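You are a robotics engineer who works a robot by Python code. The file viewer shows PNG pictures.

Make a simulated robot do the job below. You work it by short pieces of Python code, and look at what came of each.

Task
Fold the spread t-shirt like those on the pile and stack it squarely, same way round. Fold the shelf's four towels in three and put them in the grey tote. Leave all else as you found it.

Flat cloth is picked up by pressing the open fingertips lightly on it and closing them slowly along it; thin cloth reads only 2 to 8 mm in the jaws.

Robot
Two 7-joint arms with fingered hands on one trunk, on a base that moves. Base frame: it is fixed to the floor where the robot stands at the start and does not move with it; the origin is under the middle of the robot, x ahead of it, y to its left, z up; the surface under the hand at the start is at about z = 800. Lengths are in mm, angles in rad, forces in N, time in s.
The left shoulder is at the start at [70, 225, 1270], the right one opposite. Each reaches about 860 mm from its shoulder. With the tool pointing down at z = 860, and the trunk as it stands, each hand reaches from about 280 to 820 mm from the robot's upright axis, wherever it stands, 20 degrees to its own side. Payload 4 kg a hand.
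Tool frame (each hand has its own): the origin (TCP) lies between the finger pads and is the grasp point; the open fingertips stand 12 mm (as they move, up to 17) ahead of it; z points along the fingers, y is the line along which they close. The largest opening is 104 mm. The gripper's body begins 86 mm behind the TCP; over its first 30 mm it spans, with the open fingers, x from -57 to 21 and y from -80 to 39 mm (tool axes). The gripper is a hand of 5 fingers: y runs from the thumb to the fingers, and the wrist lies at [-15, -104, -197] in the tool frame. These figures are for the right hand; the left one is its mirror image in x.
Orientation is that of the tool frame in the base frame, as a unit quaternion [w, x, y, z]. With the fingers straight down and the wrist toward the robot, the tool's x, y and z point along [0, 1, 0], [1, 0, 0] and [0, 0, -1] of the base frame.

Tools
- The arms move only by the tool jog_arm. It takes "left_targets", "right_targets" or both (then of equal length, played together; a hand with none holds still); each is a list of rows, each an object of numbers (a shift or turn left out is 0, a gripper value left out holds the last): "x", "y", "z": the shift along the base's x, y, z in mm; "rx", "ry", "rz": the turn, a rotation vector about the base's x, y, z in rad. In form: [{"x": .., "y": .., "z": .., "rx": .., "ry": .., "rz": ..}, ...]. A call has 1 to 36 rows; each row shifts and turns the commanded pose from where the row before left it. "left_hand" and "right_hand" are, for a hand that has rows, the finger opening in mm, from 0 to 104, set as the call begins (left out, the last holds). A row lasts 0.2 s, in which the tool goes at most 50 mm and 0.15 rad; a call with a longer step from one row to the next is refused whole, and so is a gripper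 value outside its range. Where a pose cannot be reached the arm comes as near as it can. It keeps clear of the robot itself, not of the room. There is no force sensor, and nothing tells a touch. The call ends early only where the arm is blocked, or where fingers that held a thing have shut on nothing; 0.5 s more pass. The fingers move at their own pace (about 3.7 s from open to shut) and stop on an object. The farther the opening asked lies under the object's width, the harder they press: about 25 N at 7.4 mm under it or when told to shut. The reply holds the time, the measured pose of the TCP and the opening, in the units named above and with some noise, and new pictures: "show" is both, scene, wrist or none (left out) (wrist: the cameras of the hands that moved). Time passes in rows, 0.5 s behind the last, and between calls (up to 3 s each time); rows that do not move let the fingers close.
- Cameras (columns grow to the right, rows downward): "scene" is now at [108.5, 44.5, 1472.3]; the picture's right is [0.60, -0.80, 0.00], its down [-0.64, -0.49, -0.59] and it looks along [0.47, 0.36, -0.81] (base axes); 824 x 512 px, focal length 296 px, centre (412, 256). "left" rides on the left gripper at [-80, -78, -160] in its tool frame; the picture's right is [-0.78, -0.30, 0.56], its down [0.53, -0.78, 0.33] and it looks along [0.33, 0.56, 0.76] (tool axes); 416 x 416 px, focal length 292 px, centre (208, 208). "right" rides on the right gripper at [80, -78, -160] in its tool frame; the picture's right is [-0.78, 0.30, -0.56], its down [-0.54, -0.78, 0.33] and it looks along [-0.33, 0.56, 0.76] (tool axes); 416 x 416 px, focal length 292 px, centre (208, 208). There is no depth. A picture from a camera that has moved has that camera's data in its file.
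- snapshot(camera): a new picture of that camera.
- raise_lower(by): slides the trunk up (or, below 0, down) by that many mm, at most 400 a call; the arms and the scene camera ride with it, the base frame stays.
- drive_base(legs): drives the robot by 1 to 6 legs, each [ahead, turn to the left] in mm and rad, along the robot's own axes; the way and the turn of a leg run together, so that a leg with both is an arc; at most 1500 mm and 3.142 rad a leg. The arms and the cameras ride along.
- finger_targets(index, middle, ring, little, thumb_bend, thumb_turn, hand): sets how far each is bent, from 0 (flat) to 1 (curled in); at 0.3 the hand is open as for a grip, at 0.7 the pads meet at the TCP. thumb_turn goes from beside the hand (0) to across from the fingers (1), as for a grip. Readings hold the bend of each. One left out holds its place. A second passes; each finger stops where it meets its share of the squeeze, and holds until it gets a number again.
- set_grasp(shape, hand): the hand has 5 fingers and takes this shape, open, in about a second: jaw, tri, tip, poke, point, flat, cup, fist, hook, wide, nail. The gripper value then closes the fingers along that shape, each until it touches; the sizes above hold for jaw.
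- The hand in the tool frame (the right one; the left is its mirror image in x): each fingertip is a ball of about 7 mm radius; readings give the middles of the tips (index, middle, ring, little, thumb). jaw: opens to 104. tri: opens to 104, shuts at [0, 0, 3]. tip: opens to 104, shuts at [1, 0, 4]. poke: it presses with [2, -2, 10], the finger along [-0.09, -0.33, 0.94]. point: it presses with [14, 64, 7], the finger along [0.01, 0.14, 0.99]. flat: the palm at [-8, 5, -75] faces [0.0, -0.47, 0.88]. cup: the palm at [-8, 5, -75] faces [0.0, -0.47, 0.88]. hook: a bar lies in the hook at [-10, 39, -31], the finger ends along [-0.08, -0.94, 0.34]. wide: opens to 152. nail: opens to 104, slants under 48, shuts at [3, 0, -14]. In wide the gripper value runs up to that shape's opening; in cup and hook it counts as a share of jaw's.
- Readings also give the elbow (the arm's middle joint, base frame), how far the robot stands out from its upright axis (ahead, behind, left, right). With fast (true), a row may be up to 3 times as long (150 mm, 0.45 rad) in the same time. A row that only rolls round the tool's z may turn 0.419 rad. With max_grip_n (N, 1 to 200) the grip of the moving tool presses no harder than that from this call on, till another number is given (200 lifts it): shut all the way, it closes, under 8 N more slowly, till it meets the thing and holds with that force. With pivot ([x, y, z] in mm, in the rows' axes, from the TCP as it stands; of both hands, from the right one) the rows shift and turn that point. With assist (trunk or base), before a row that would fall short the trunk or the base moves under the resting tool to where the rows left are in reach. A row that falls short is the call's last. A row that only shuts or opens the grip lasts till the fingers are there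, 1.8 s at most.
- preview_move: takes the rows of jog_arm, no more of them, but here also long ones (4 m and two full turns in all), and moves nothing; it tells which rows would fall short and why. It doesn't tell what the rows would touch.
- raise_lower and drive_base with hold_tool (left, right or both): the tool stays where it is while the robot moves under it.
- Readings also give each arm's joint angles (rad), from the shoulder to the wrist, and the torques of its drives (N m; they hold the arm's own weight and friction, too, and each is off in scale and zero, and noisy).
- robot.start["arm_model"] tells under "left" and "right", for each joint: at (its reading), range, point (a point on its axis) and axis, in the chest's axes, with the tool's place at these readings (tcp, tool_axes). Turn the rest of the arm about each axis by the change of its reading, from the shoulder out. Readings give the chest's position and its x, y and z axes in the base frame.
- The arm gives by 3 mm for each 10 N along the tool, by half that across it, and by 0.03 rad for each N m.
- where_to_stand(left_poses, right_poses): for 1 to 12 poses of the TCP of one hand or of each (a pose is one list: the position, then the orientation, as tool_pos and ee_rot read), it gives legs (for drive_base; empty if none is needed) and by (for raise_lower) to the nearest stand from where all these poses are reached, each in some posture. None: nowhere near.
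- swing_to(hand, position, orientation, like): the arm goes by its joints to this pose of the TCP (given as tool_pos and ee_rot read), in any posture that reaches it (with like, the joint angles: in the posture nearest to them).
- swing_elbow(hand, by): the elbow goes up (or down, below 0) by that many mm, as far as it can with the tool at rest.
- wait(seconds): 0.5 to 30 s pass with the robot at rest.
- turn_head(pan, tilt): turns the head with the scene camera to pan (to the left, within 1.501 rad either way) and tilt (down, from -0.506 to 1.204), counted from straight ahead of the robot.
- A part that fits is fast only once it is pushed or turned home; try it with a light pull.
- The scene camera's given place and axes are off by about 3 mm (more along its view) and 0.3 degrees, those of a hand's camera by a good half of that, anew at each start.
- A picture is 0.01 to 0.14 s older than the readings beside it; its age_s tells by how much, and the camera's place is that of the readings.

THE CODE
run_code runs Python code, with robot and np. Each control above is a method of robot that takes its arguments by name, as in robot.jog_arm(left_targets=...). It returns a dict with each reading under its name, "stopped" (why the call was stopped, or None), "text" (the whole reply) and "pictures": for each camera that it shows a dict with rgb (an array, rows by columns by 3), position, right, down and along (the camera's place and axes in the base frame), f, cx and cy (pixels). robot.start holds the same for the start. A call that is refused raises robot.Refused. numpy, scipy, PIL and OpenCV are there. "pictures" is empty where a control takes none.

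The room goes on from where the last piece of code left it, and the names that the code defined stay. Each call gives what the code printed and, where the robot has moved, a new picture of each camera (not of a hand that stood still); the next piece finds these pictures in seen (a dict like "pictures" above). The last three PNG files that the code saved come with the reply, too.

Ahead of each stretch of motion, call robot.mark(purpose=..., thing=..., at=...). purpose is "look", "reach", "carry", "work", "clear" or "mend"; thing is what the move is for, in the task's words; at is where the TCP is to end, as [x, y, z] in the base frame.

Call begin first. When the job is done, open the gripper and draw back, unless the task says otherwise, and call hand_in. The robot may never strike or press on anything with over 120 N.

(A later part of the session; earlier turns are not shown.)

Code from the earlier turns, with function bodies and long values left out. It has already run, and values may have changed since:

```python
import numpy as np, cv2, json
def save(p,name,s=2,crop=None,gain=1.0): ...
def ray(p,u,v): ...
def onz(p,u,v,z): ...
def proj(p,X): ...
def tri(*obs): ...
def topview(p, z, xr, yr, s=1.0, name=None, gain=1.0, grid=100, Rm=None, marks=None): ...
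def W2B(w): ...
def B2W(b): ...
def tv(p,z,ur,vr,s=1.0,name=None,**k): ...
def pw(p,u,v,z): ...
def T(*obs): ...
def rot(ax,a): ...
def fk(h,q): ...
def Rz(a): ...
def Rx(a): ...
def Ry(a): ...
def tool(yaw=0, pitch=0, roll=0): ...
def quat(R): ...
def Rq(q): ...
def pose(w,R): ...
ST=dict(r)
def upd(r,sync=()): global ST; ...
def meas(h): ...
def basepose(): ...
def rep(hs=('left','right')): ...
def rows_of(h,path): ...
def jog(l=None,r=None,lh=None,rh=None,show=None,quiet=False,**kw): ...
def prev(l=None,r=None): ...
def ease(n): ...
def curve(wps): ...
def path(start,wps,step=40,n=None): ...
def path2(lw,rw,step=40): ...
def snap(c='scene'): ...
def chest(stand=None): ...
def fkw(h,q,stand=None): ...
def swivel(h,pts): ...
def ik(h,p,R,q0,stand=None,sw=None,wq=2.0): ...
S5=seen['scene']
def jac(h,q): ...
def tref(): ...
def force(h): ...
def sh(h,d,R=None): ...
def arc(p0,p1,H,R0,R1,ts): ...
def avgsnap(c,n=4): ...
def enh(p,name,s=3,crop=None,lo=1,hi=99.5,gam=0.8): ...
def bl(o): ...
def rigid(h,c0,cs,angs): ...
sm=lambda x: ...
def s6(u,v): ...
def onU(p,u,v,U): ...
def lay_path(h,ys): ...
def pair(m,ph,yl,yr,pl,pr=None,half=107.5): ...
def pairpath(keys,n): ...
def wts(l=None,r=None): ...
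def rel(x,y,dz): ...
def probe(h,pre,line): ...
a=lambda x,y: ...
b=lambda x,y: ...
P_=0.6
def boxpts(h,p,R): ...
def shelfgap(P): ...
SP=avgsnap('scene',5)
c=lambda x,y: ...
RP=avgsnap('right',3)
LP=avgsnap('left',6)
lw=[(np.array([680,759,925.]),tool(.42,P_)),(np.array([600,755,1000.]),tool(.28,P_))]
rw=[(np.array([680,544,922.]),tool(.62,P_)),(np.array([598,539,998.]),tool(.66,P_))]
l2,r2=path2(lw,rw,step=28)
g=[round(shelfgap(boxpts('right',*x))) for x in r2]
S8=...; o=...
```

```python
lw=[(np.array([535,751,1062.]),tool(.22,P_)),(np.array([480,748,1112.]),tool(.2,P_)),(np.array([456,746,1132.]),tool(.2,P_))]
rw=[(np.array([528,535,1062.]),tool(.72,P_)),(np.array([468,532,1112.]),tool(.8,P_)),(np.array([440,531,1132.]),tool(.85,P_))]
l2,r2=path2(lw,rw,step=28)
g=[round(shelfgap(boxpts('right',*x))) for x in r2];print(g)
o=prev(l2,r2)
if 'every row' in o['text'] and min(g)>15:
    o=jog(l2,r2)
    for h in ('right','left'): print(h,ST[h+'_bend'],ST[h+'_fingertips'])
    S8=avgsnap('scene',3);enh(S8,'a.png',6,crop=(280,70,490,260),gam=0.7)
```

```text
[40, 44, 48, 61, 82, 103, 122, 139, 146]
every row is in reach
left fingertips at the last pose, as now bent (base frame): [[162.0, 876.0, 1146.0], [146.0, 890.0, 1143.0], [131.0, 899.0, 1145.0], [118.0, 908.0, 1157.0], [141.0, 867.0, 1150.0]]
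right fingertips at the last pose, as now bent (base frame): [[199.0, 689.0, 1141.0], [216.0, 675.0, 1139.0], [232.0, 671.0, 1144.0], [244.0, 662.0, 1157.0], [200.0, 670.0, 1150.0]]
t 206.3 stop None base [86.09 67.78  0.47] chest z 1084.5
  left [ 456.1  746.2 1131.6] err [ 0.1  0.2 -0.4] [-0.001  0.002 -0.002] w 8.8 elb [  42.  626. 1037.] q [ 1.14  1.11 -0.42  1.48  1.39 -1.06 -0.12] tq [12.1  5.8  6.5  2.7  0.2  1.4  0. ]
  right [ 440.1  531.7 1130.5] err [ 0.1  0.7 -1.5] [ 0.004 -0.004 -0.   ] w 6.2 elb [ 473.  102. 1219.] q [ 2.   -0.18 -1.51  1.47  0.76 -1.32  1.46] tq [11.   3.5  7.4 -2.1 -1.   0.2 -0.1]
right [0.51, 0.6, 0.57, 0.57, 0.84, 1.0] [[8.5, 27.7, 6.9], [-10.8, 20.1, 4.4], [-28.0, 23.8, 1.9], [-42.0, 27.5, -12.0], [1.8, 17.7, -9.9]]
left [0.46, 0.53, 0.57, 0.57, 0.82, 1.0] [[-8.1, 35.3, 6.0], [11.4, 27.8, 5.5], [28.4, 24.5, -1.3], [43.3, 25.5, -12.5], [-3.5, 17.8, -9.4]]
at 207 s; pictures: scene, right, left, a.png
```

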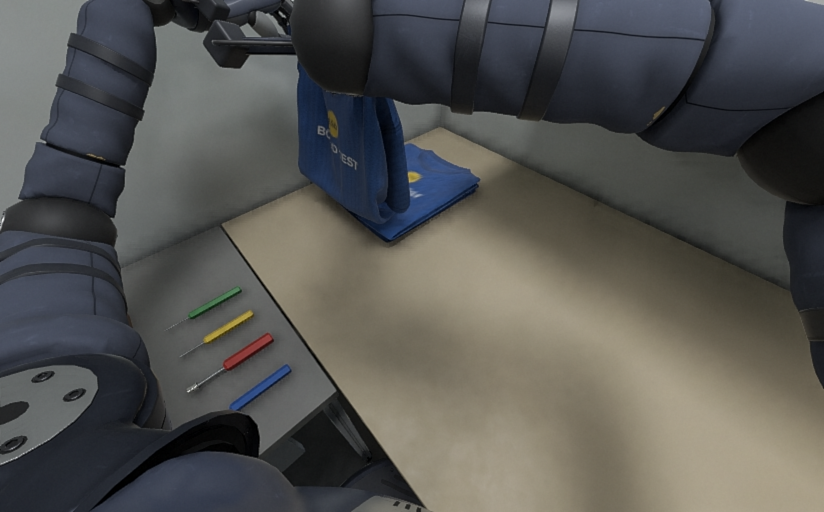

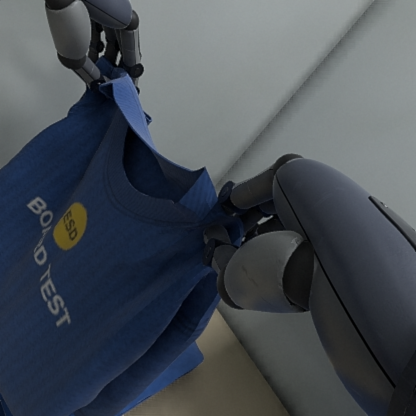

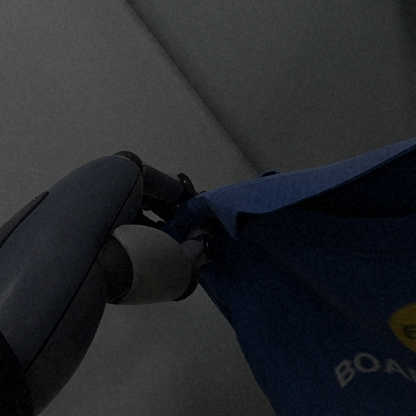

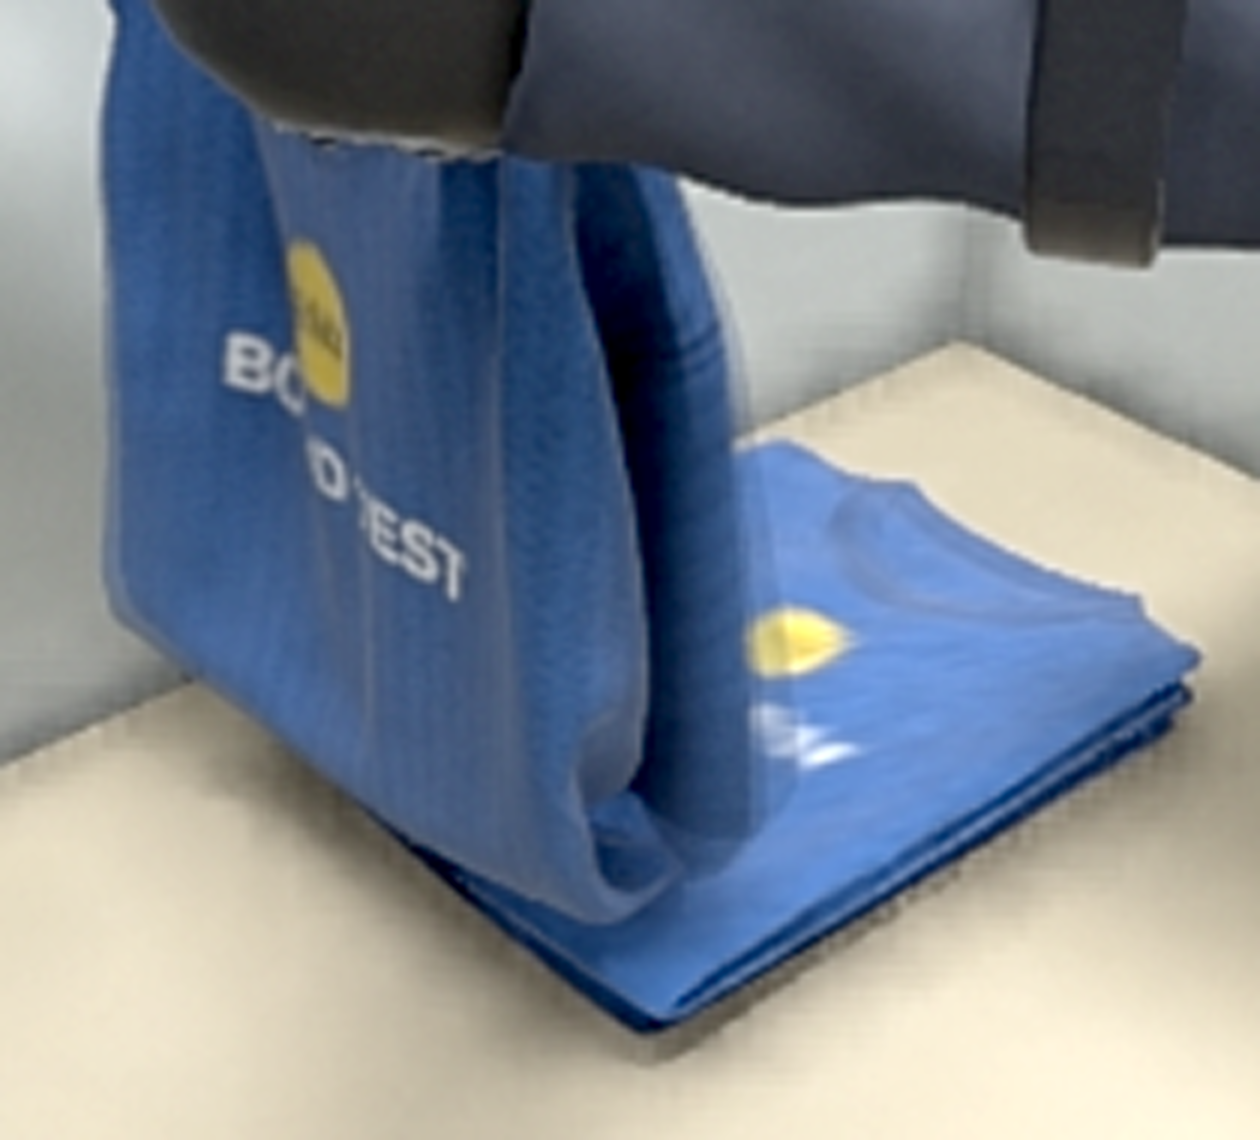

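```python
S8=avgsnap('scene',3);enh(S8,'a.png',6,crop=(280,70,490,260),gam=0.7)
RP=avgsnap('right',3);enh(RP,'b.png',3,gam=0.6,hi=90)
LP=avgsnap('left',5);enh(LP,'c.png',3,gam=0.6,hi=80)
```

```text
at 209 s; pictures: a.png, b.png, c.png
```

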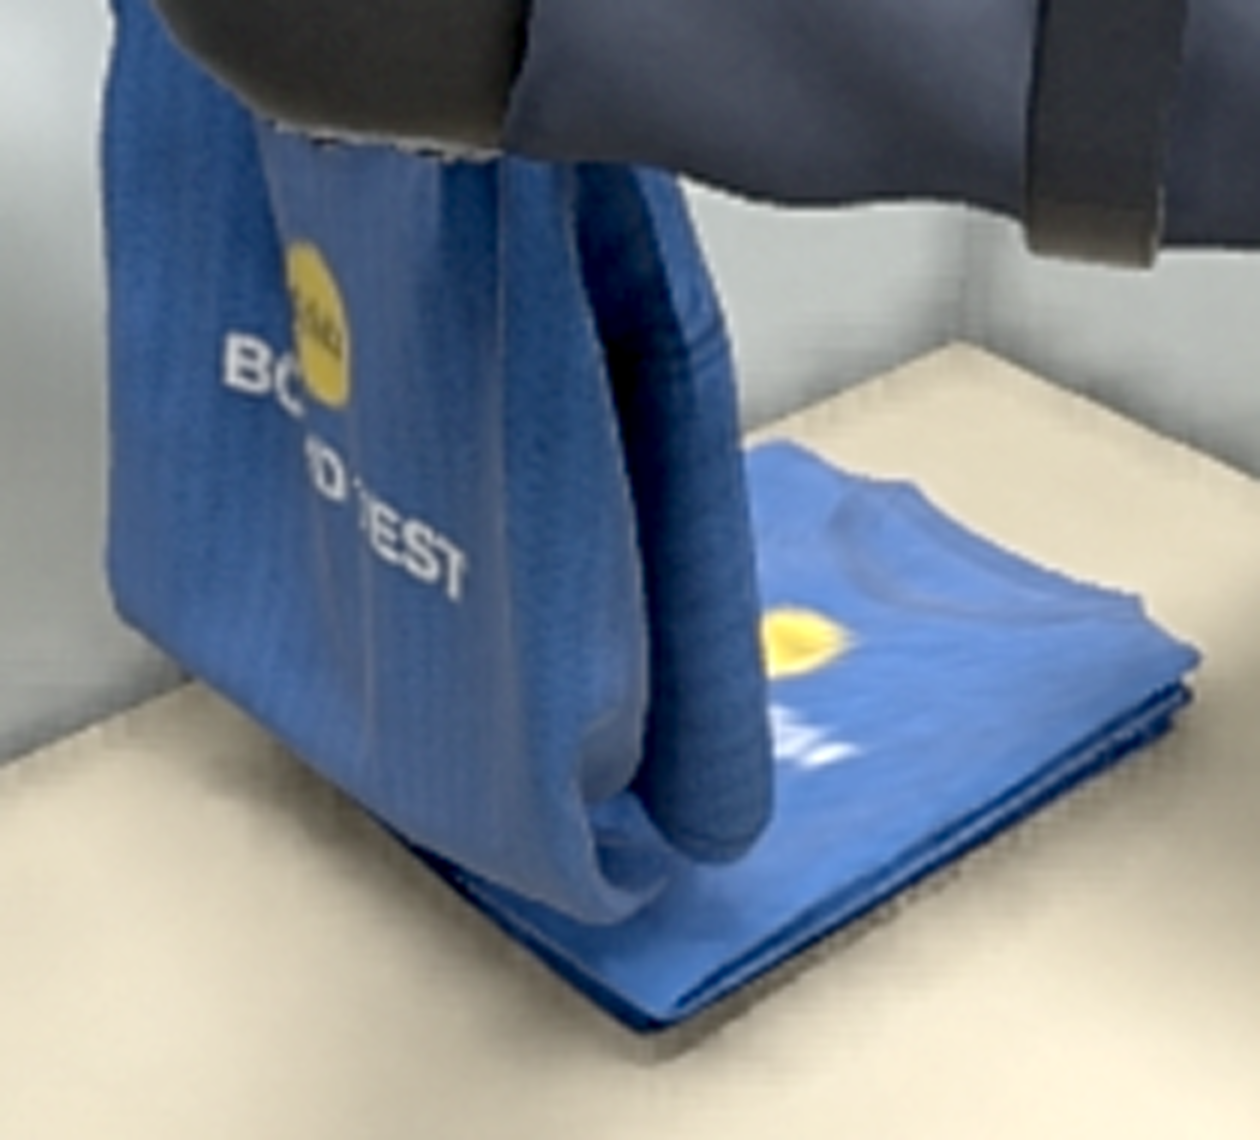

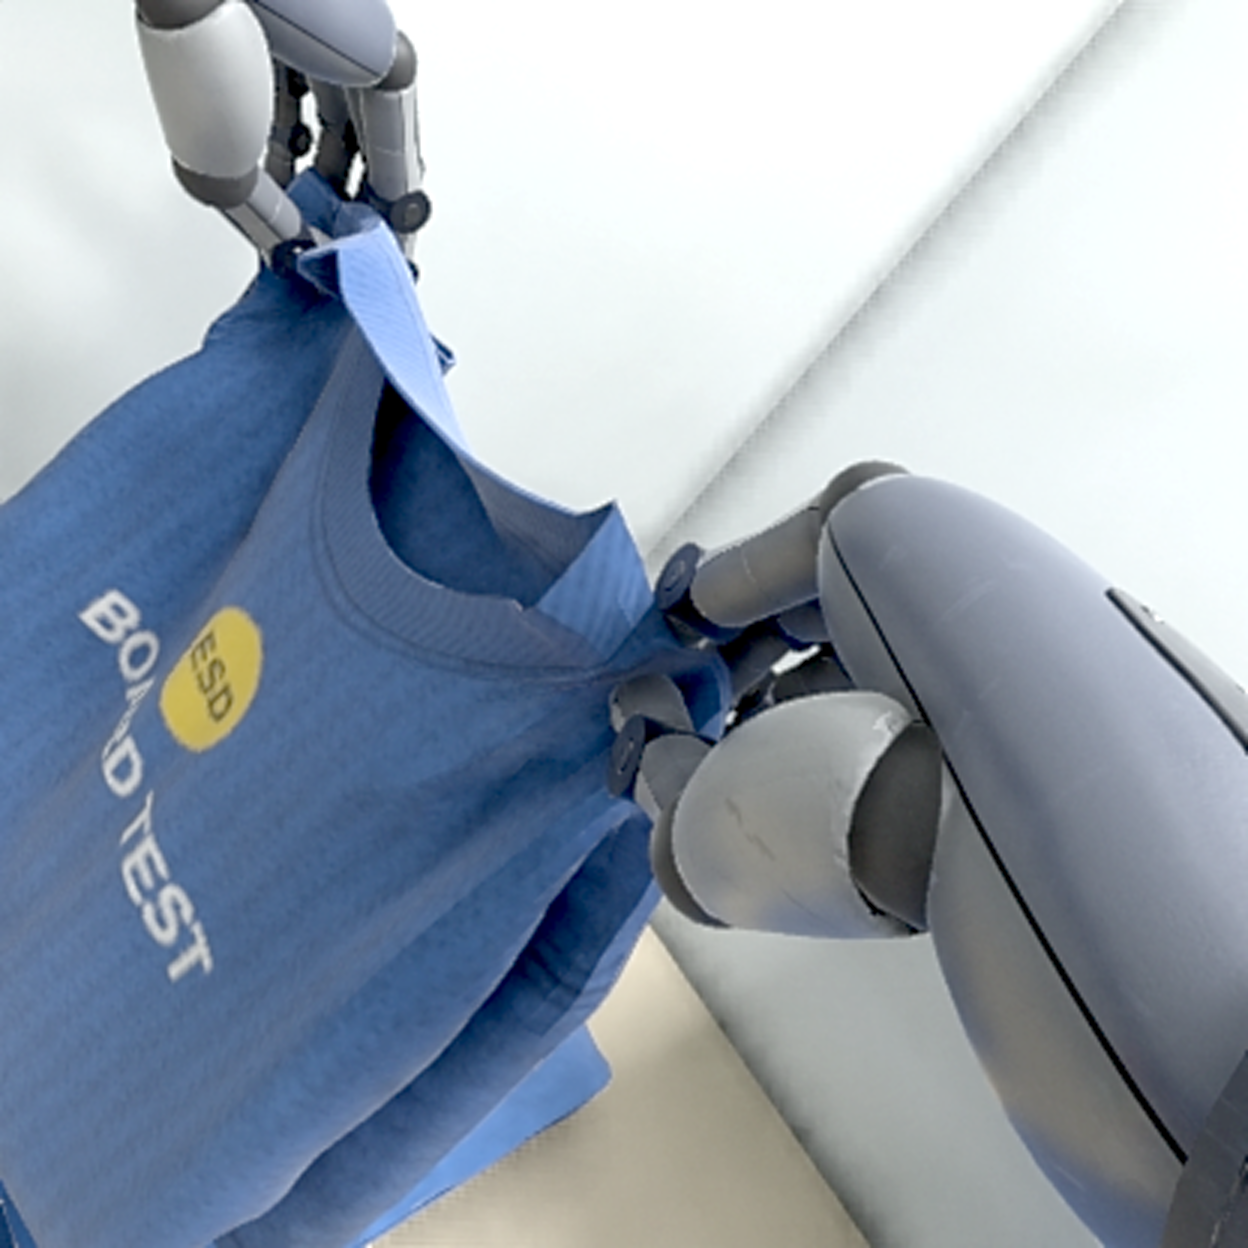

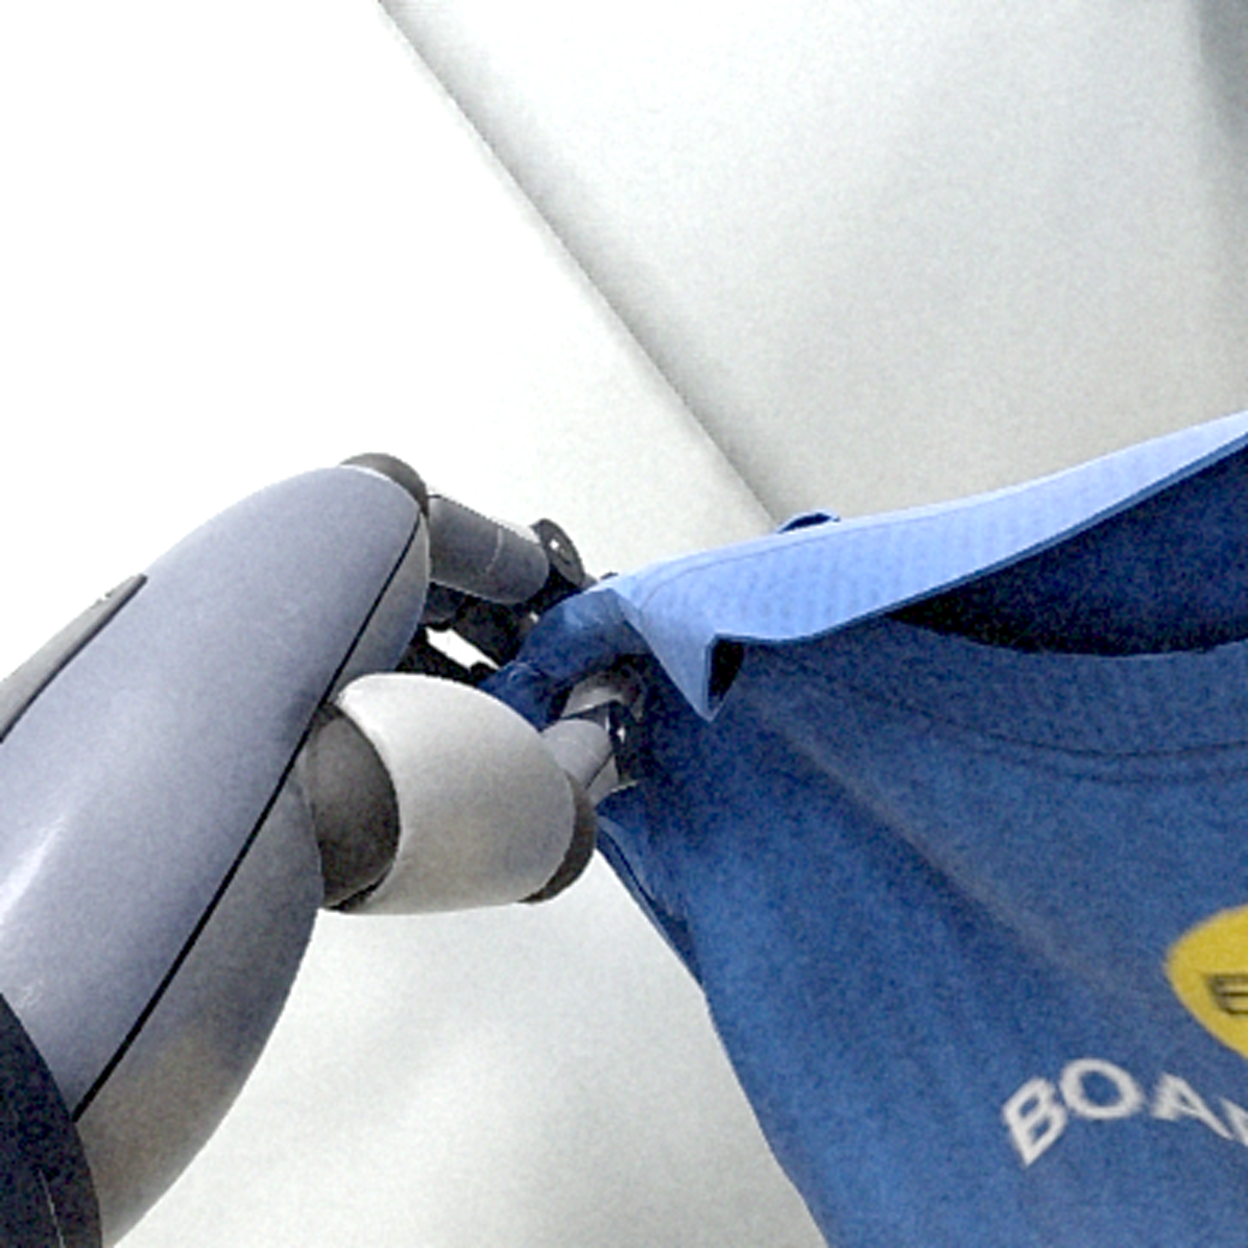

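```python
robot.mark(purpose='mend',thing='t-shirt',at=list(W2B([437,437,1240])))
o=robot.raise_lower(by=110);upd(o,('left','right'))
o=robot.drive_base(legs=[[-297,-0.47]]);upd(o,('left','right'));rep()
o=robot.turn_head(pan=0.0,tilt=0.95);upd(o)
for h in ('right','left'): print(h,ST[h+'_bend'],ST[h+'_fingertips'])
save(o['pictures']['scene'],'a.png',2)
```

```text
t 213.2 stop None base [-192.74   -0.78   -0.  ] chest z 1194.7
  left [ 449.3  432.4 1241.4] err [0. 0. 0.] [0. 0. 0.] w 8.5 elb [  25.  515. 1147.] q [ 1.14  1.11 -0.42  1.49  1.4  -1.05 -0.12] tq [11.8  5.3  6.3  2.   0.1  1.5 -0. ]
  right [ 337.   248.8 1240.8] err [0. 0. 0.] [0. 0. 0.] w 6.1 elb [ 169. -148. 1330.] q [ 2.   -0.18 -1.52  1.47  0.76 -1.31  1.46] tq [11.2  3.3  7.3 -2.  -0.9  0.3 -0. ]
right [0.51, 0.6, 0.57, 0.57, 0.84, 1.0] [[8.5, 27.7, 6.9], [-10.8, 20.1, 4.4], [-28.0, 23.8, 1.9], [-42.0, 27.5, -12.0], [1.8, 17.7, -9.9]]
left [0.46, 0.53, 0.57, 0.57, 0.82, 1.0] [[-8.9, 35.2, 7.0], [11.4, 27.8, 5.5], [28.4, 24.5, -1.3], [43.3, 25.5, -12.5], [-5.1, 17.7, -8.6]]
at 215 s; pictures: scene, right, left, a.png
```

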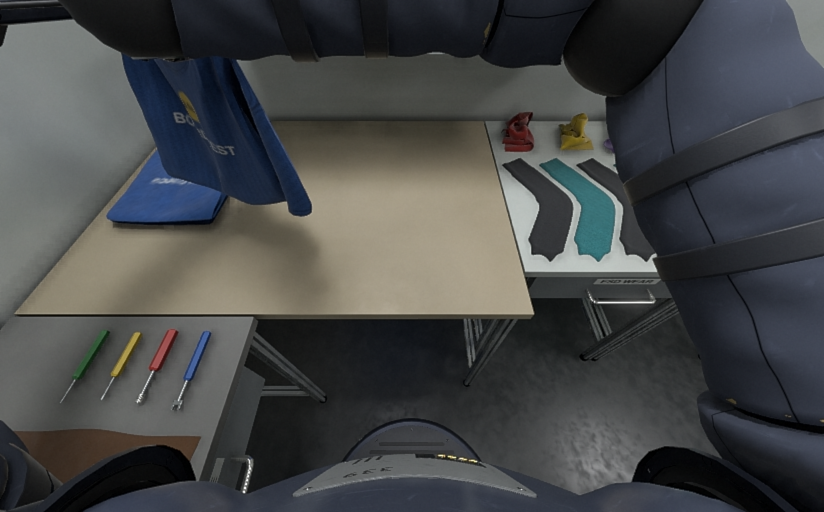

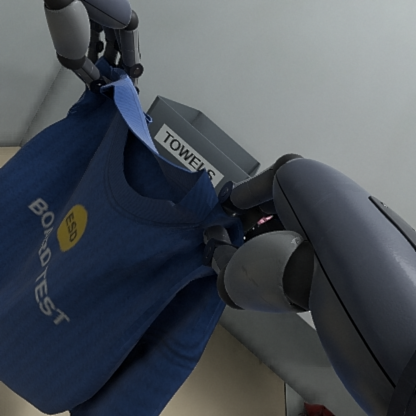

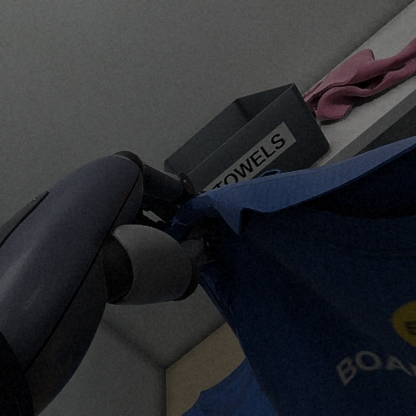

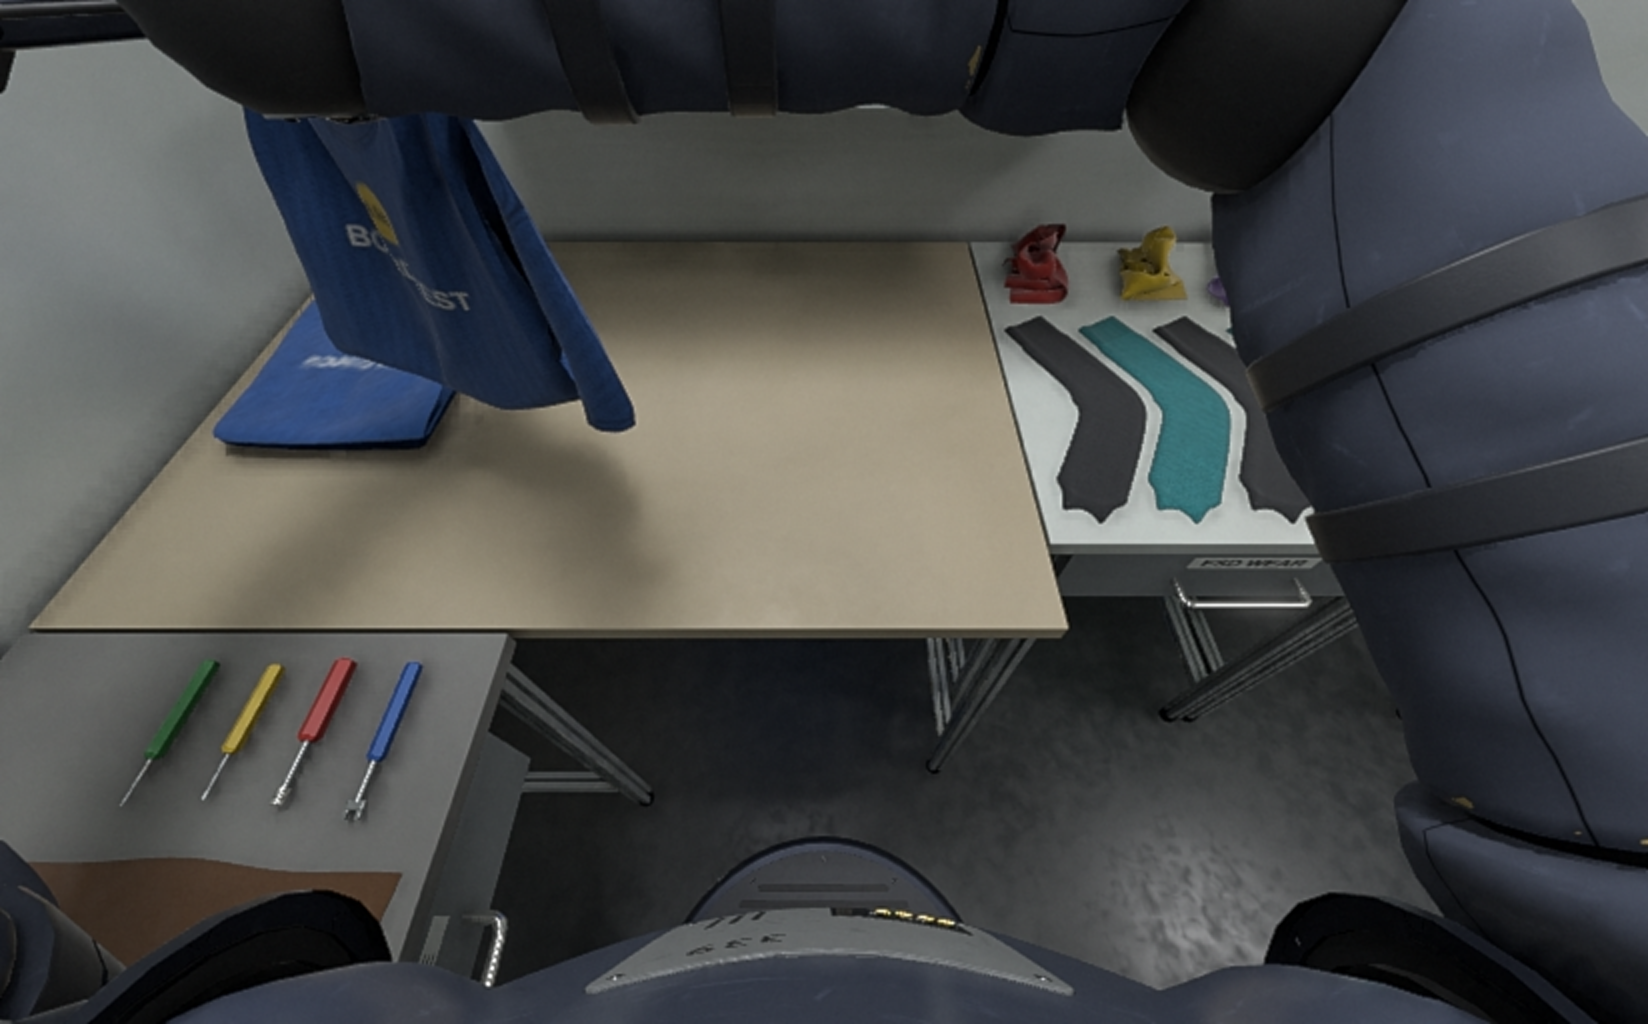

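```python
robot.mark(purpose='mend',thing='t-shirt',at=list(W2B([480,130,1125])))
lw=[(np.array([478,280,1195.]),tool(-.2,P_)),(np.array([480,132,1125.]),tool(-.12,P_))]
rw=[(np.array([420,72,1195.]),tool(.25,P_)),(np.array([480,-88,1125.]),tool(.15,P_))]
l2,r2=path2(lw,rw,step=36)
print([round(np.linalg.norm(a[0]-b[0])) for a,b in zip(l2,r2)])
o=prev(l2,r2)
if 'every row' in o['text']:
    o=jog(l2,r2)
    S8=snap('scene');save(S8,'a.png',2)
```

```text
[215, 213, 212, 211, 210, 209, 209, 211, 213, 216, 219, 220]
every row is in reach
left fingertips at the last pose, as now bent (base frame): [[424.0, 308.0, 1139.0], [413.0, 326.0, 1136.0], [402.0, 340.0, 1139.0], [393.0, 353.0, 1150.0], [401.0, 305.0, 1143.0]]
right fingertips at the last pose, as now bent (base frame): [[495.0, 126.0, 1136.0], [498.0, 105.0, 1134.0], [508.0, 91.0, 1138.0], [511.0, 77.0, 1151.0], [483.0, 111.0, 1144.0]]
t 218.3 stop None base [-192.74   -0.78   -0.  ] chest z 1195.5
  left [ 479.3  131.5 1124.7] err [-0.7 -0.5 -0.3] [-0.001  0.003 -0.005] w 8.5 elb [ 133.  389. 1068.] q [ 1.06  0.57 -0.78  1.87  0.34 -1.25  0.78] tq [16.   1.1  6.2  3.2 -0.9  0.9  0. ]
  right [ 479.6  -88.6 1125.4] err [-0.4 -0.6  0.4] [ 0.002  0.003 -0.001] w 5.9 elb [ 148. -409. 1247.] q [ 1.77  0.65 -1.72  1.83  0.49 -1.03  1.45] tq [13.  -0.8  8.5 -0.4 -0.8  0.1 -0. ]
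at 219 s; pictures: scene, right, left, a.png
```

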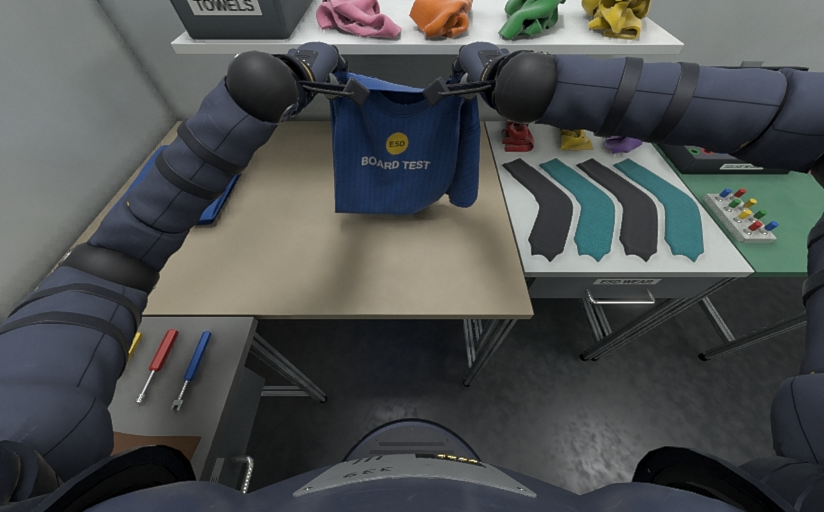

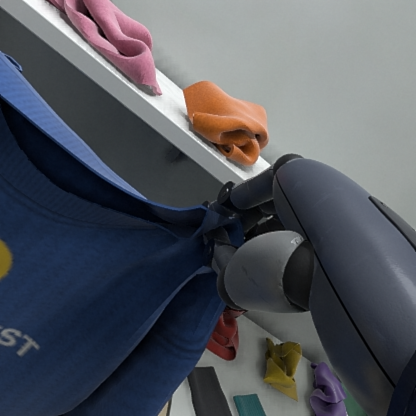

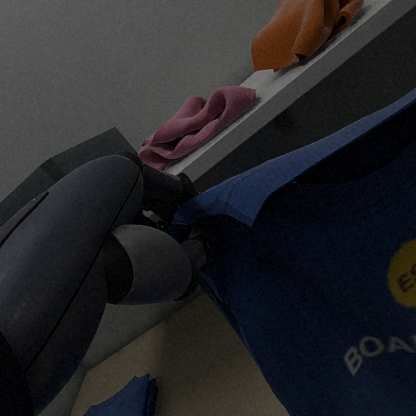

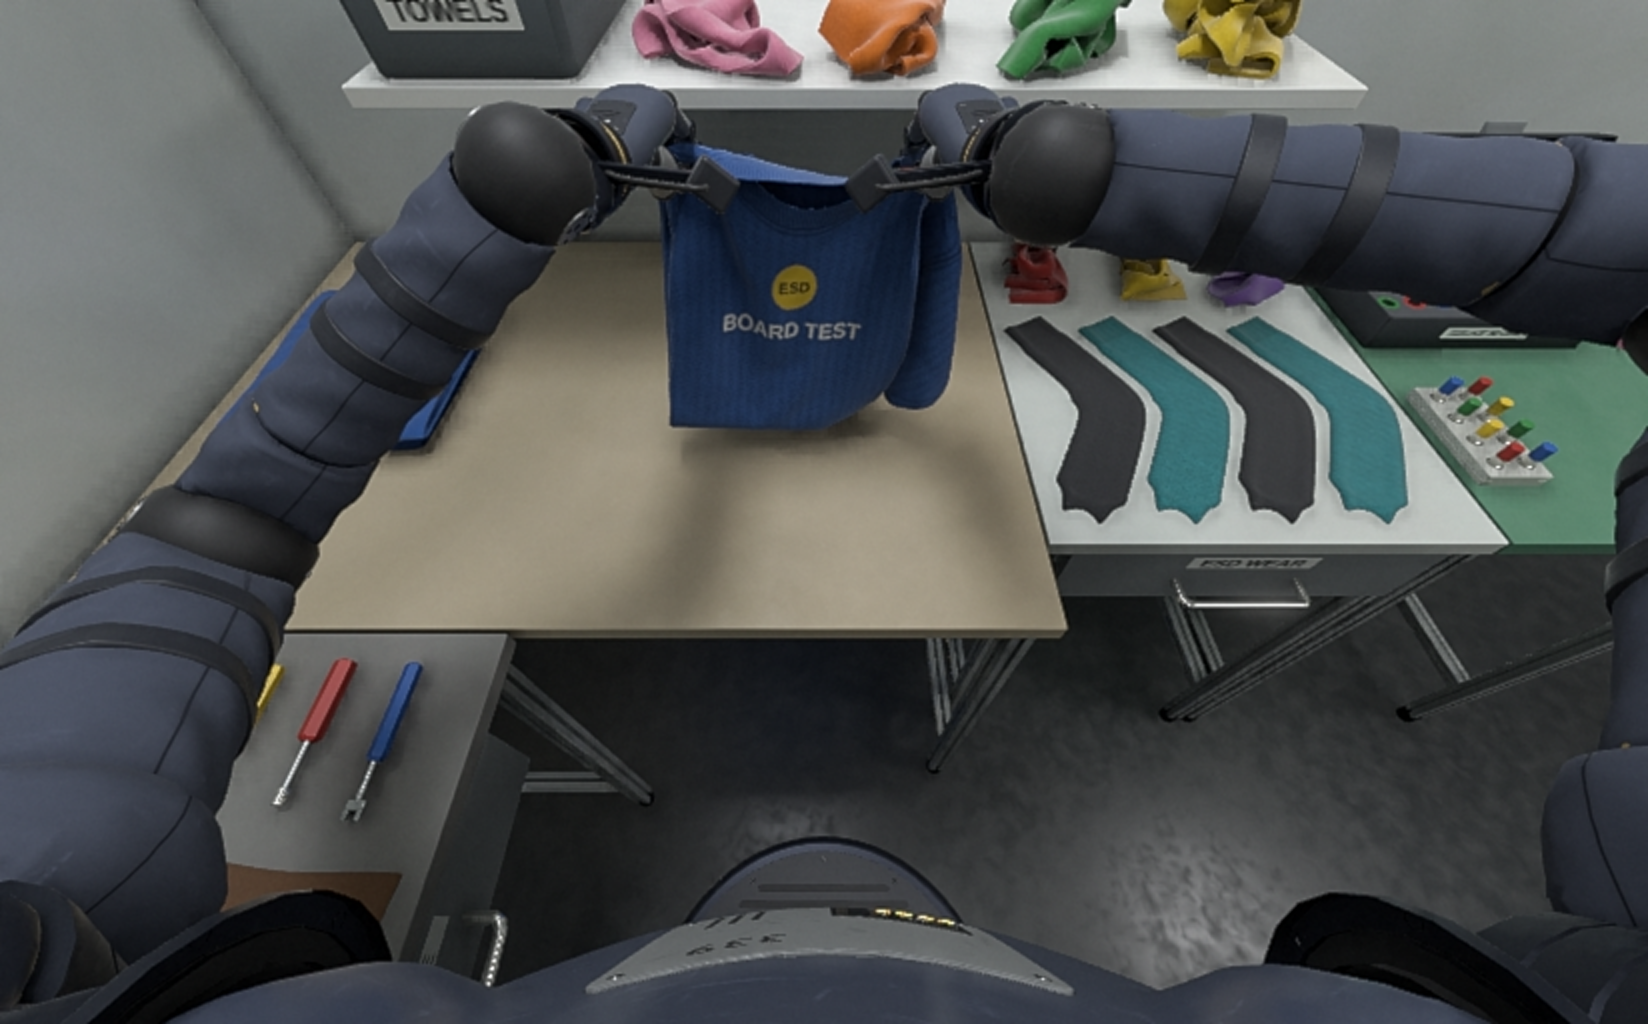

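```python
robot.mark(purpose='mend',thing='t-shirt',at=list(W2B([179,132,792])))
K=[(445,1078,.62),(352,985,.75),(262,900,.95),(198,842,1.2),(179,792,1.33)]
lw=[(np.array([U,132,z]),tool(-.12,p)) for U,z,p in K]
rw=[(np.array([U,-86,z]),tool(.12,p)) for U,z,p in K]
l2,r2=path2(lw,rw,step=30)
o=prev(l2,r2)
if 'every row' in o['text']:
    o=jog(l2,r2)
    S8=avgsnap('scene',3);enh(S8,'a.png',5,crop=(280,150,540,400),gam=0.7)
```

```text
every row is in reach
left fingertips at the last pose, as now bent (base frame): [[130.0, 186.0, 825.0], [122.0, 206.0, 818.0], [111.0, 219.0, 816.0], [96.0, 230.0, 820.0], [110.0, 185.0, 812.0]]
right fingertips at the last pose, as now bent (base frame): [[205.0, 4.0, 817.0], [211.0, -16.0, 811.0], [218.0, -31.0, 816.0], [215.0, -50.0, 822.0], [193.0, -11.0, 812.0]]
t 222.9 stop None base [-192.74   -0.78   -0.  ] chest z 1195.5
  left [177.9 131.  792.7] err [-1.1 -1.   0.7] [-0.003 -0.003  0.   ] w 8.6 elb [-145.  401.  917.] q [-0.11  0.62 -1.14  1.63 -2.05 -1.37  2.31] tq [ 1.4  3.5  0.8  4.8 -0.4 -0.5  0. ]
  right [178.2 -87.  792.5] err [-0.8 -1.   0.5] [0.005 0.    0.001] w 5.6 elb [ -23. -380.  919.] q [ 0.36  0.54 -1.81  1.59 -1.67 -1.74  2.12] tq [ 4.5  1.3  3.1  3.5 -0.7 -0.5 -0. ]
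at 224 s; pictures: scene, right, left, a.png
```

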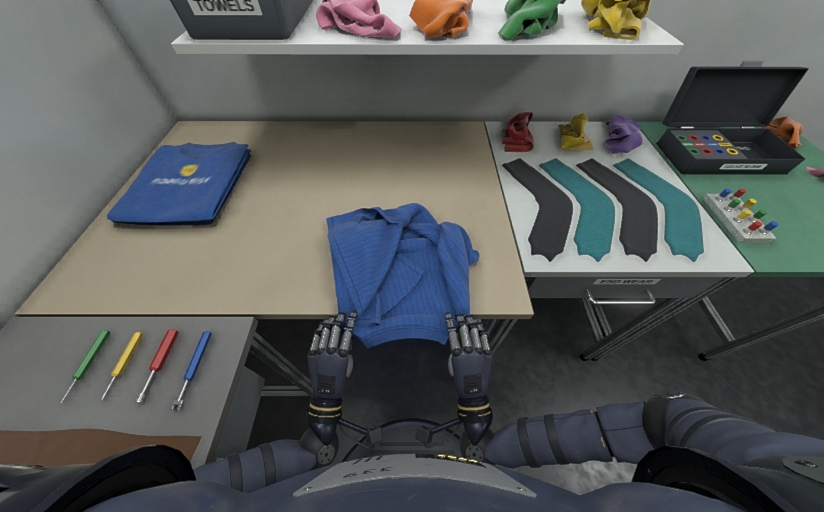

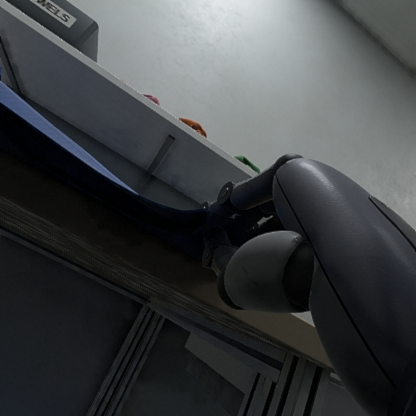

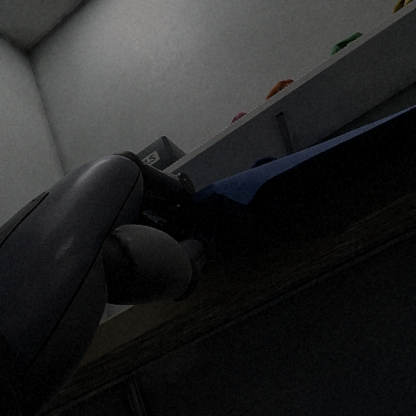

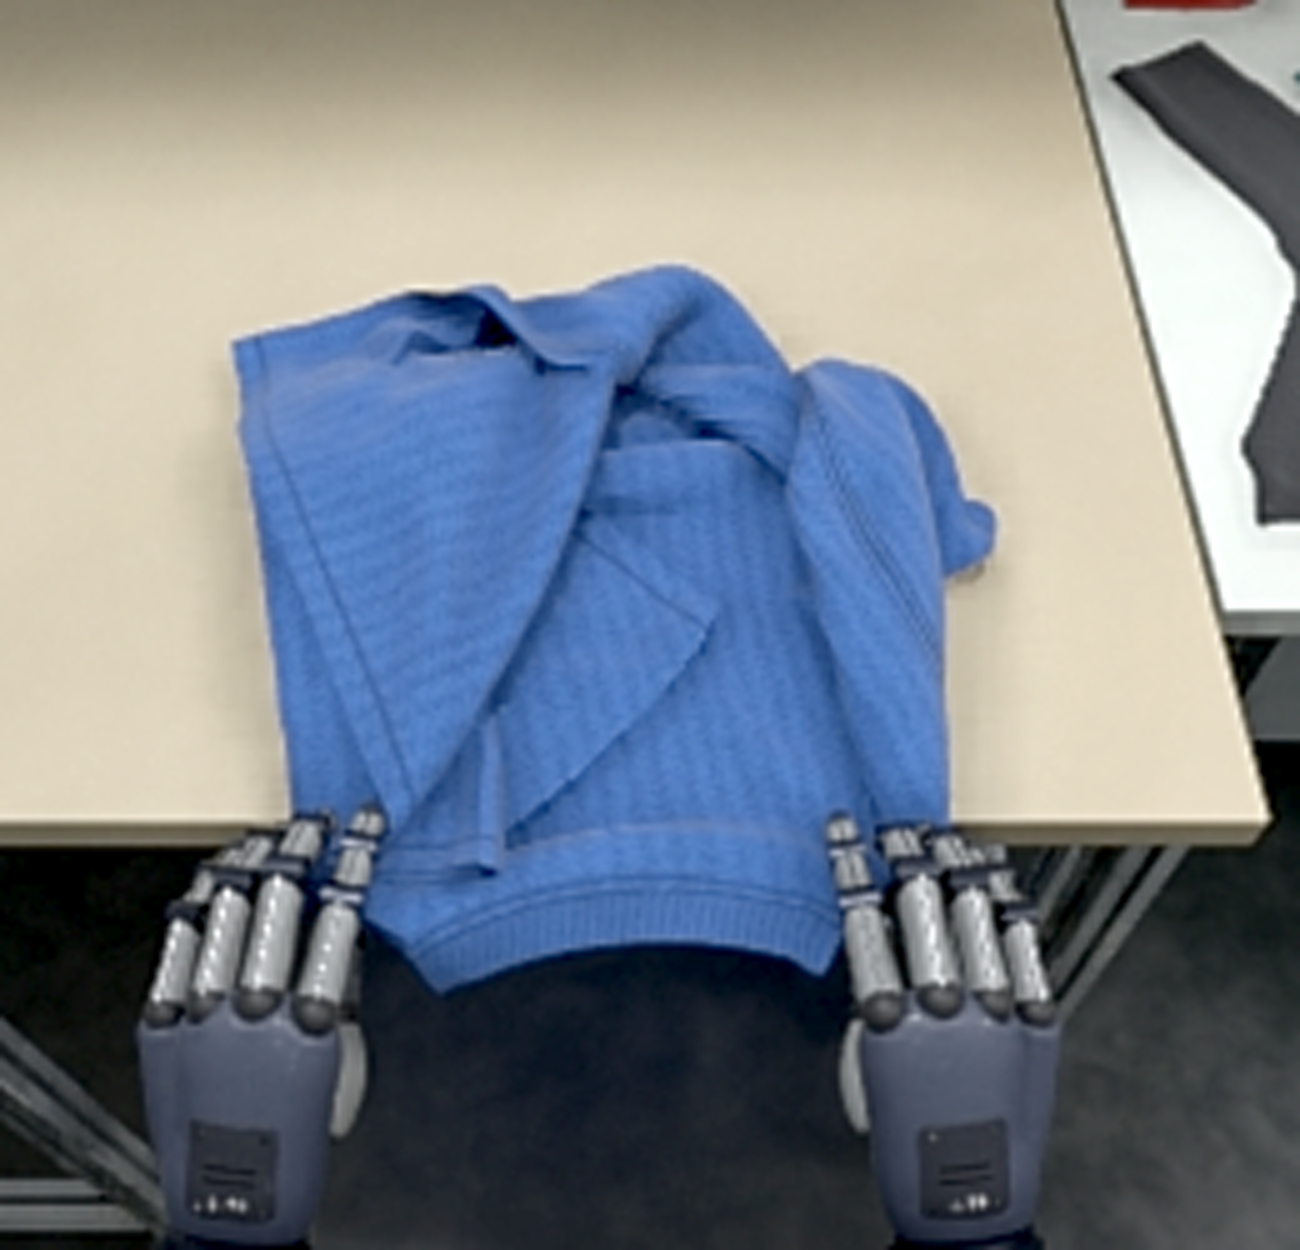

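```python
S9=avgsnap('scene',6)
tv(S9,808,(100,620),(-240,260),2.4,'a.png',grid=50,gain=1.7)
enh(S9,'b.png',8,crop=(320,195,490,350),gam=0.7)
tv(S5,803,(150,1000),(-300,560),1.3,'c.png',grid=50,gain=1.4)
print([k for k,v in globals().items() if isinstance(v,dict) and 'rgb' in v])
```

```text
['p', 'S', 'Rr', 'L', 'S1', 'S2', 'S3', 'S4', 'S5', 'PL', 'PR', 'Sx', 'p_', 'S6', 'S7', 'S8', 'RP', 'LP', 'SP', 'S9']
at 225 s; pictures: a.png, b.png, c.png
```

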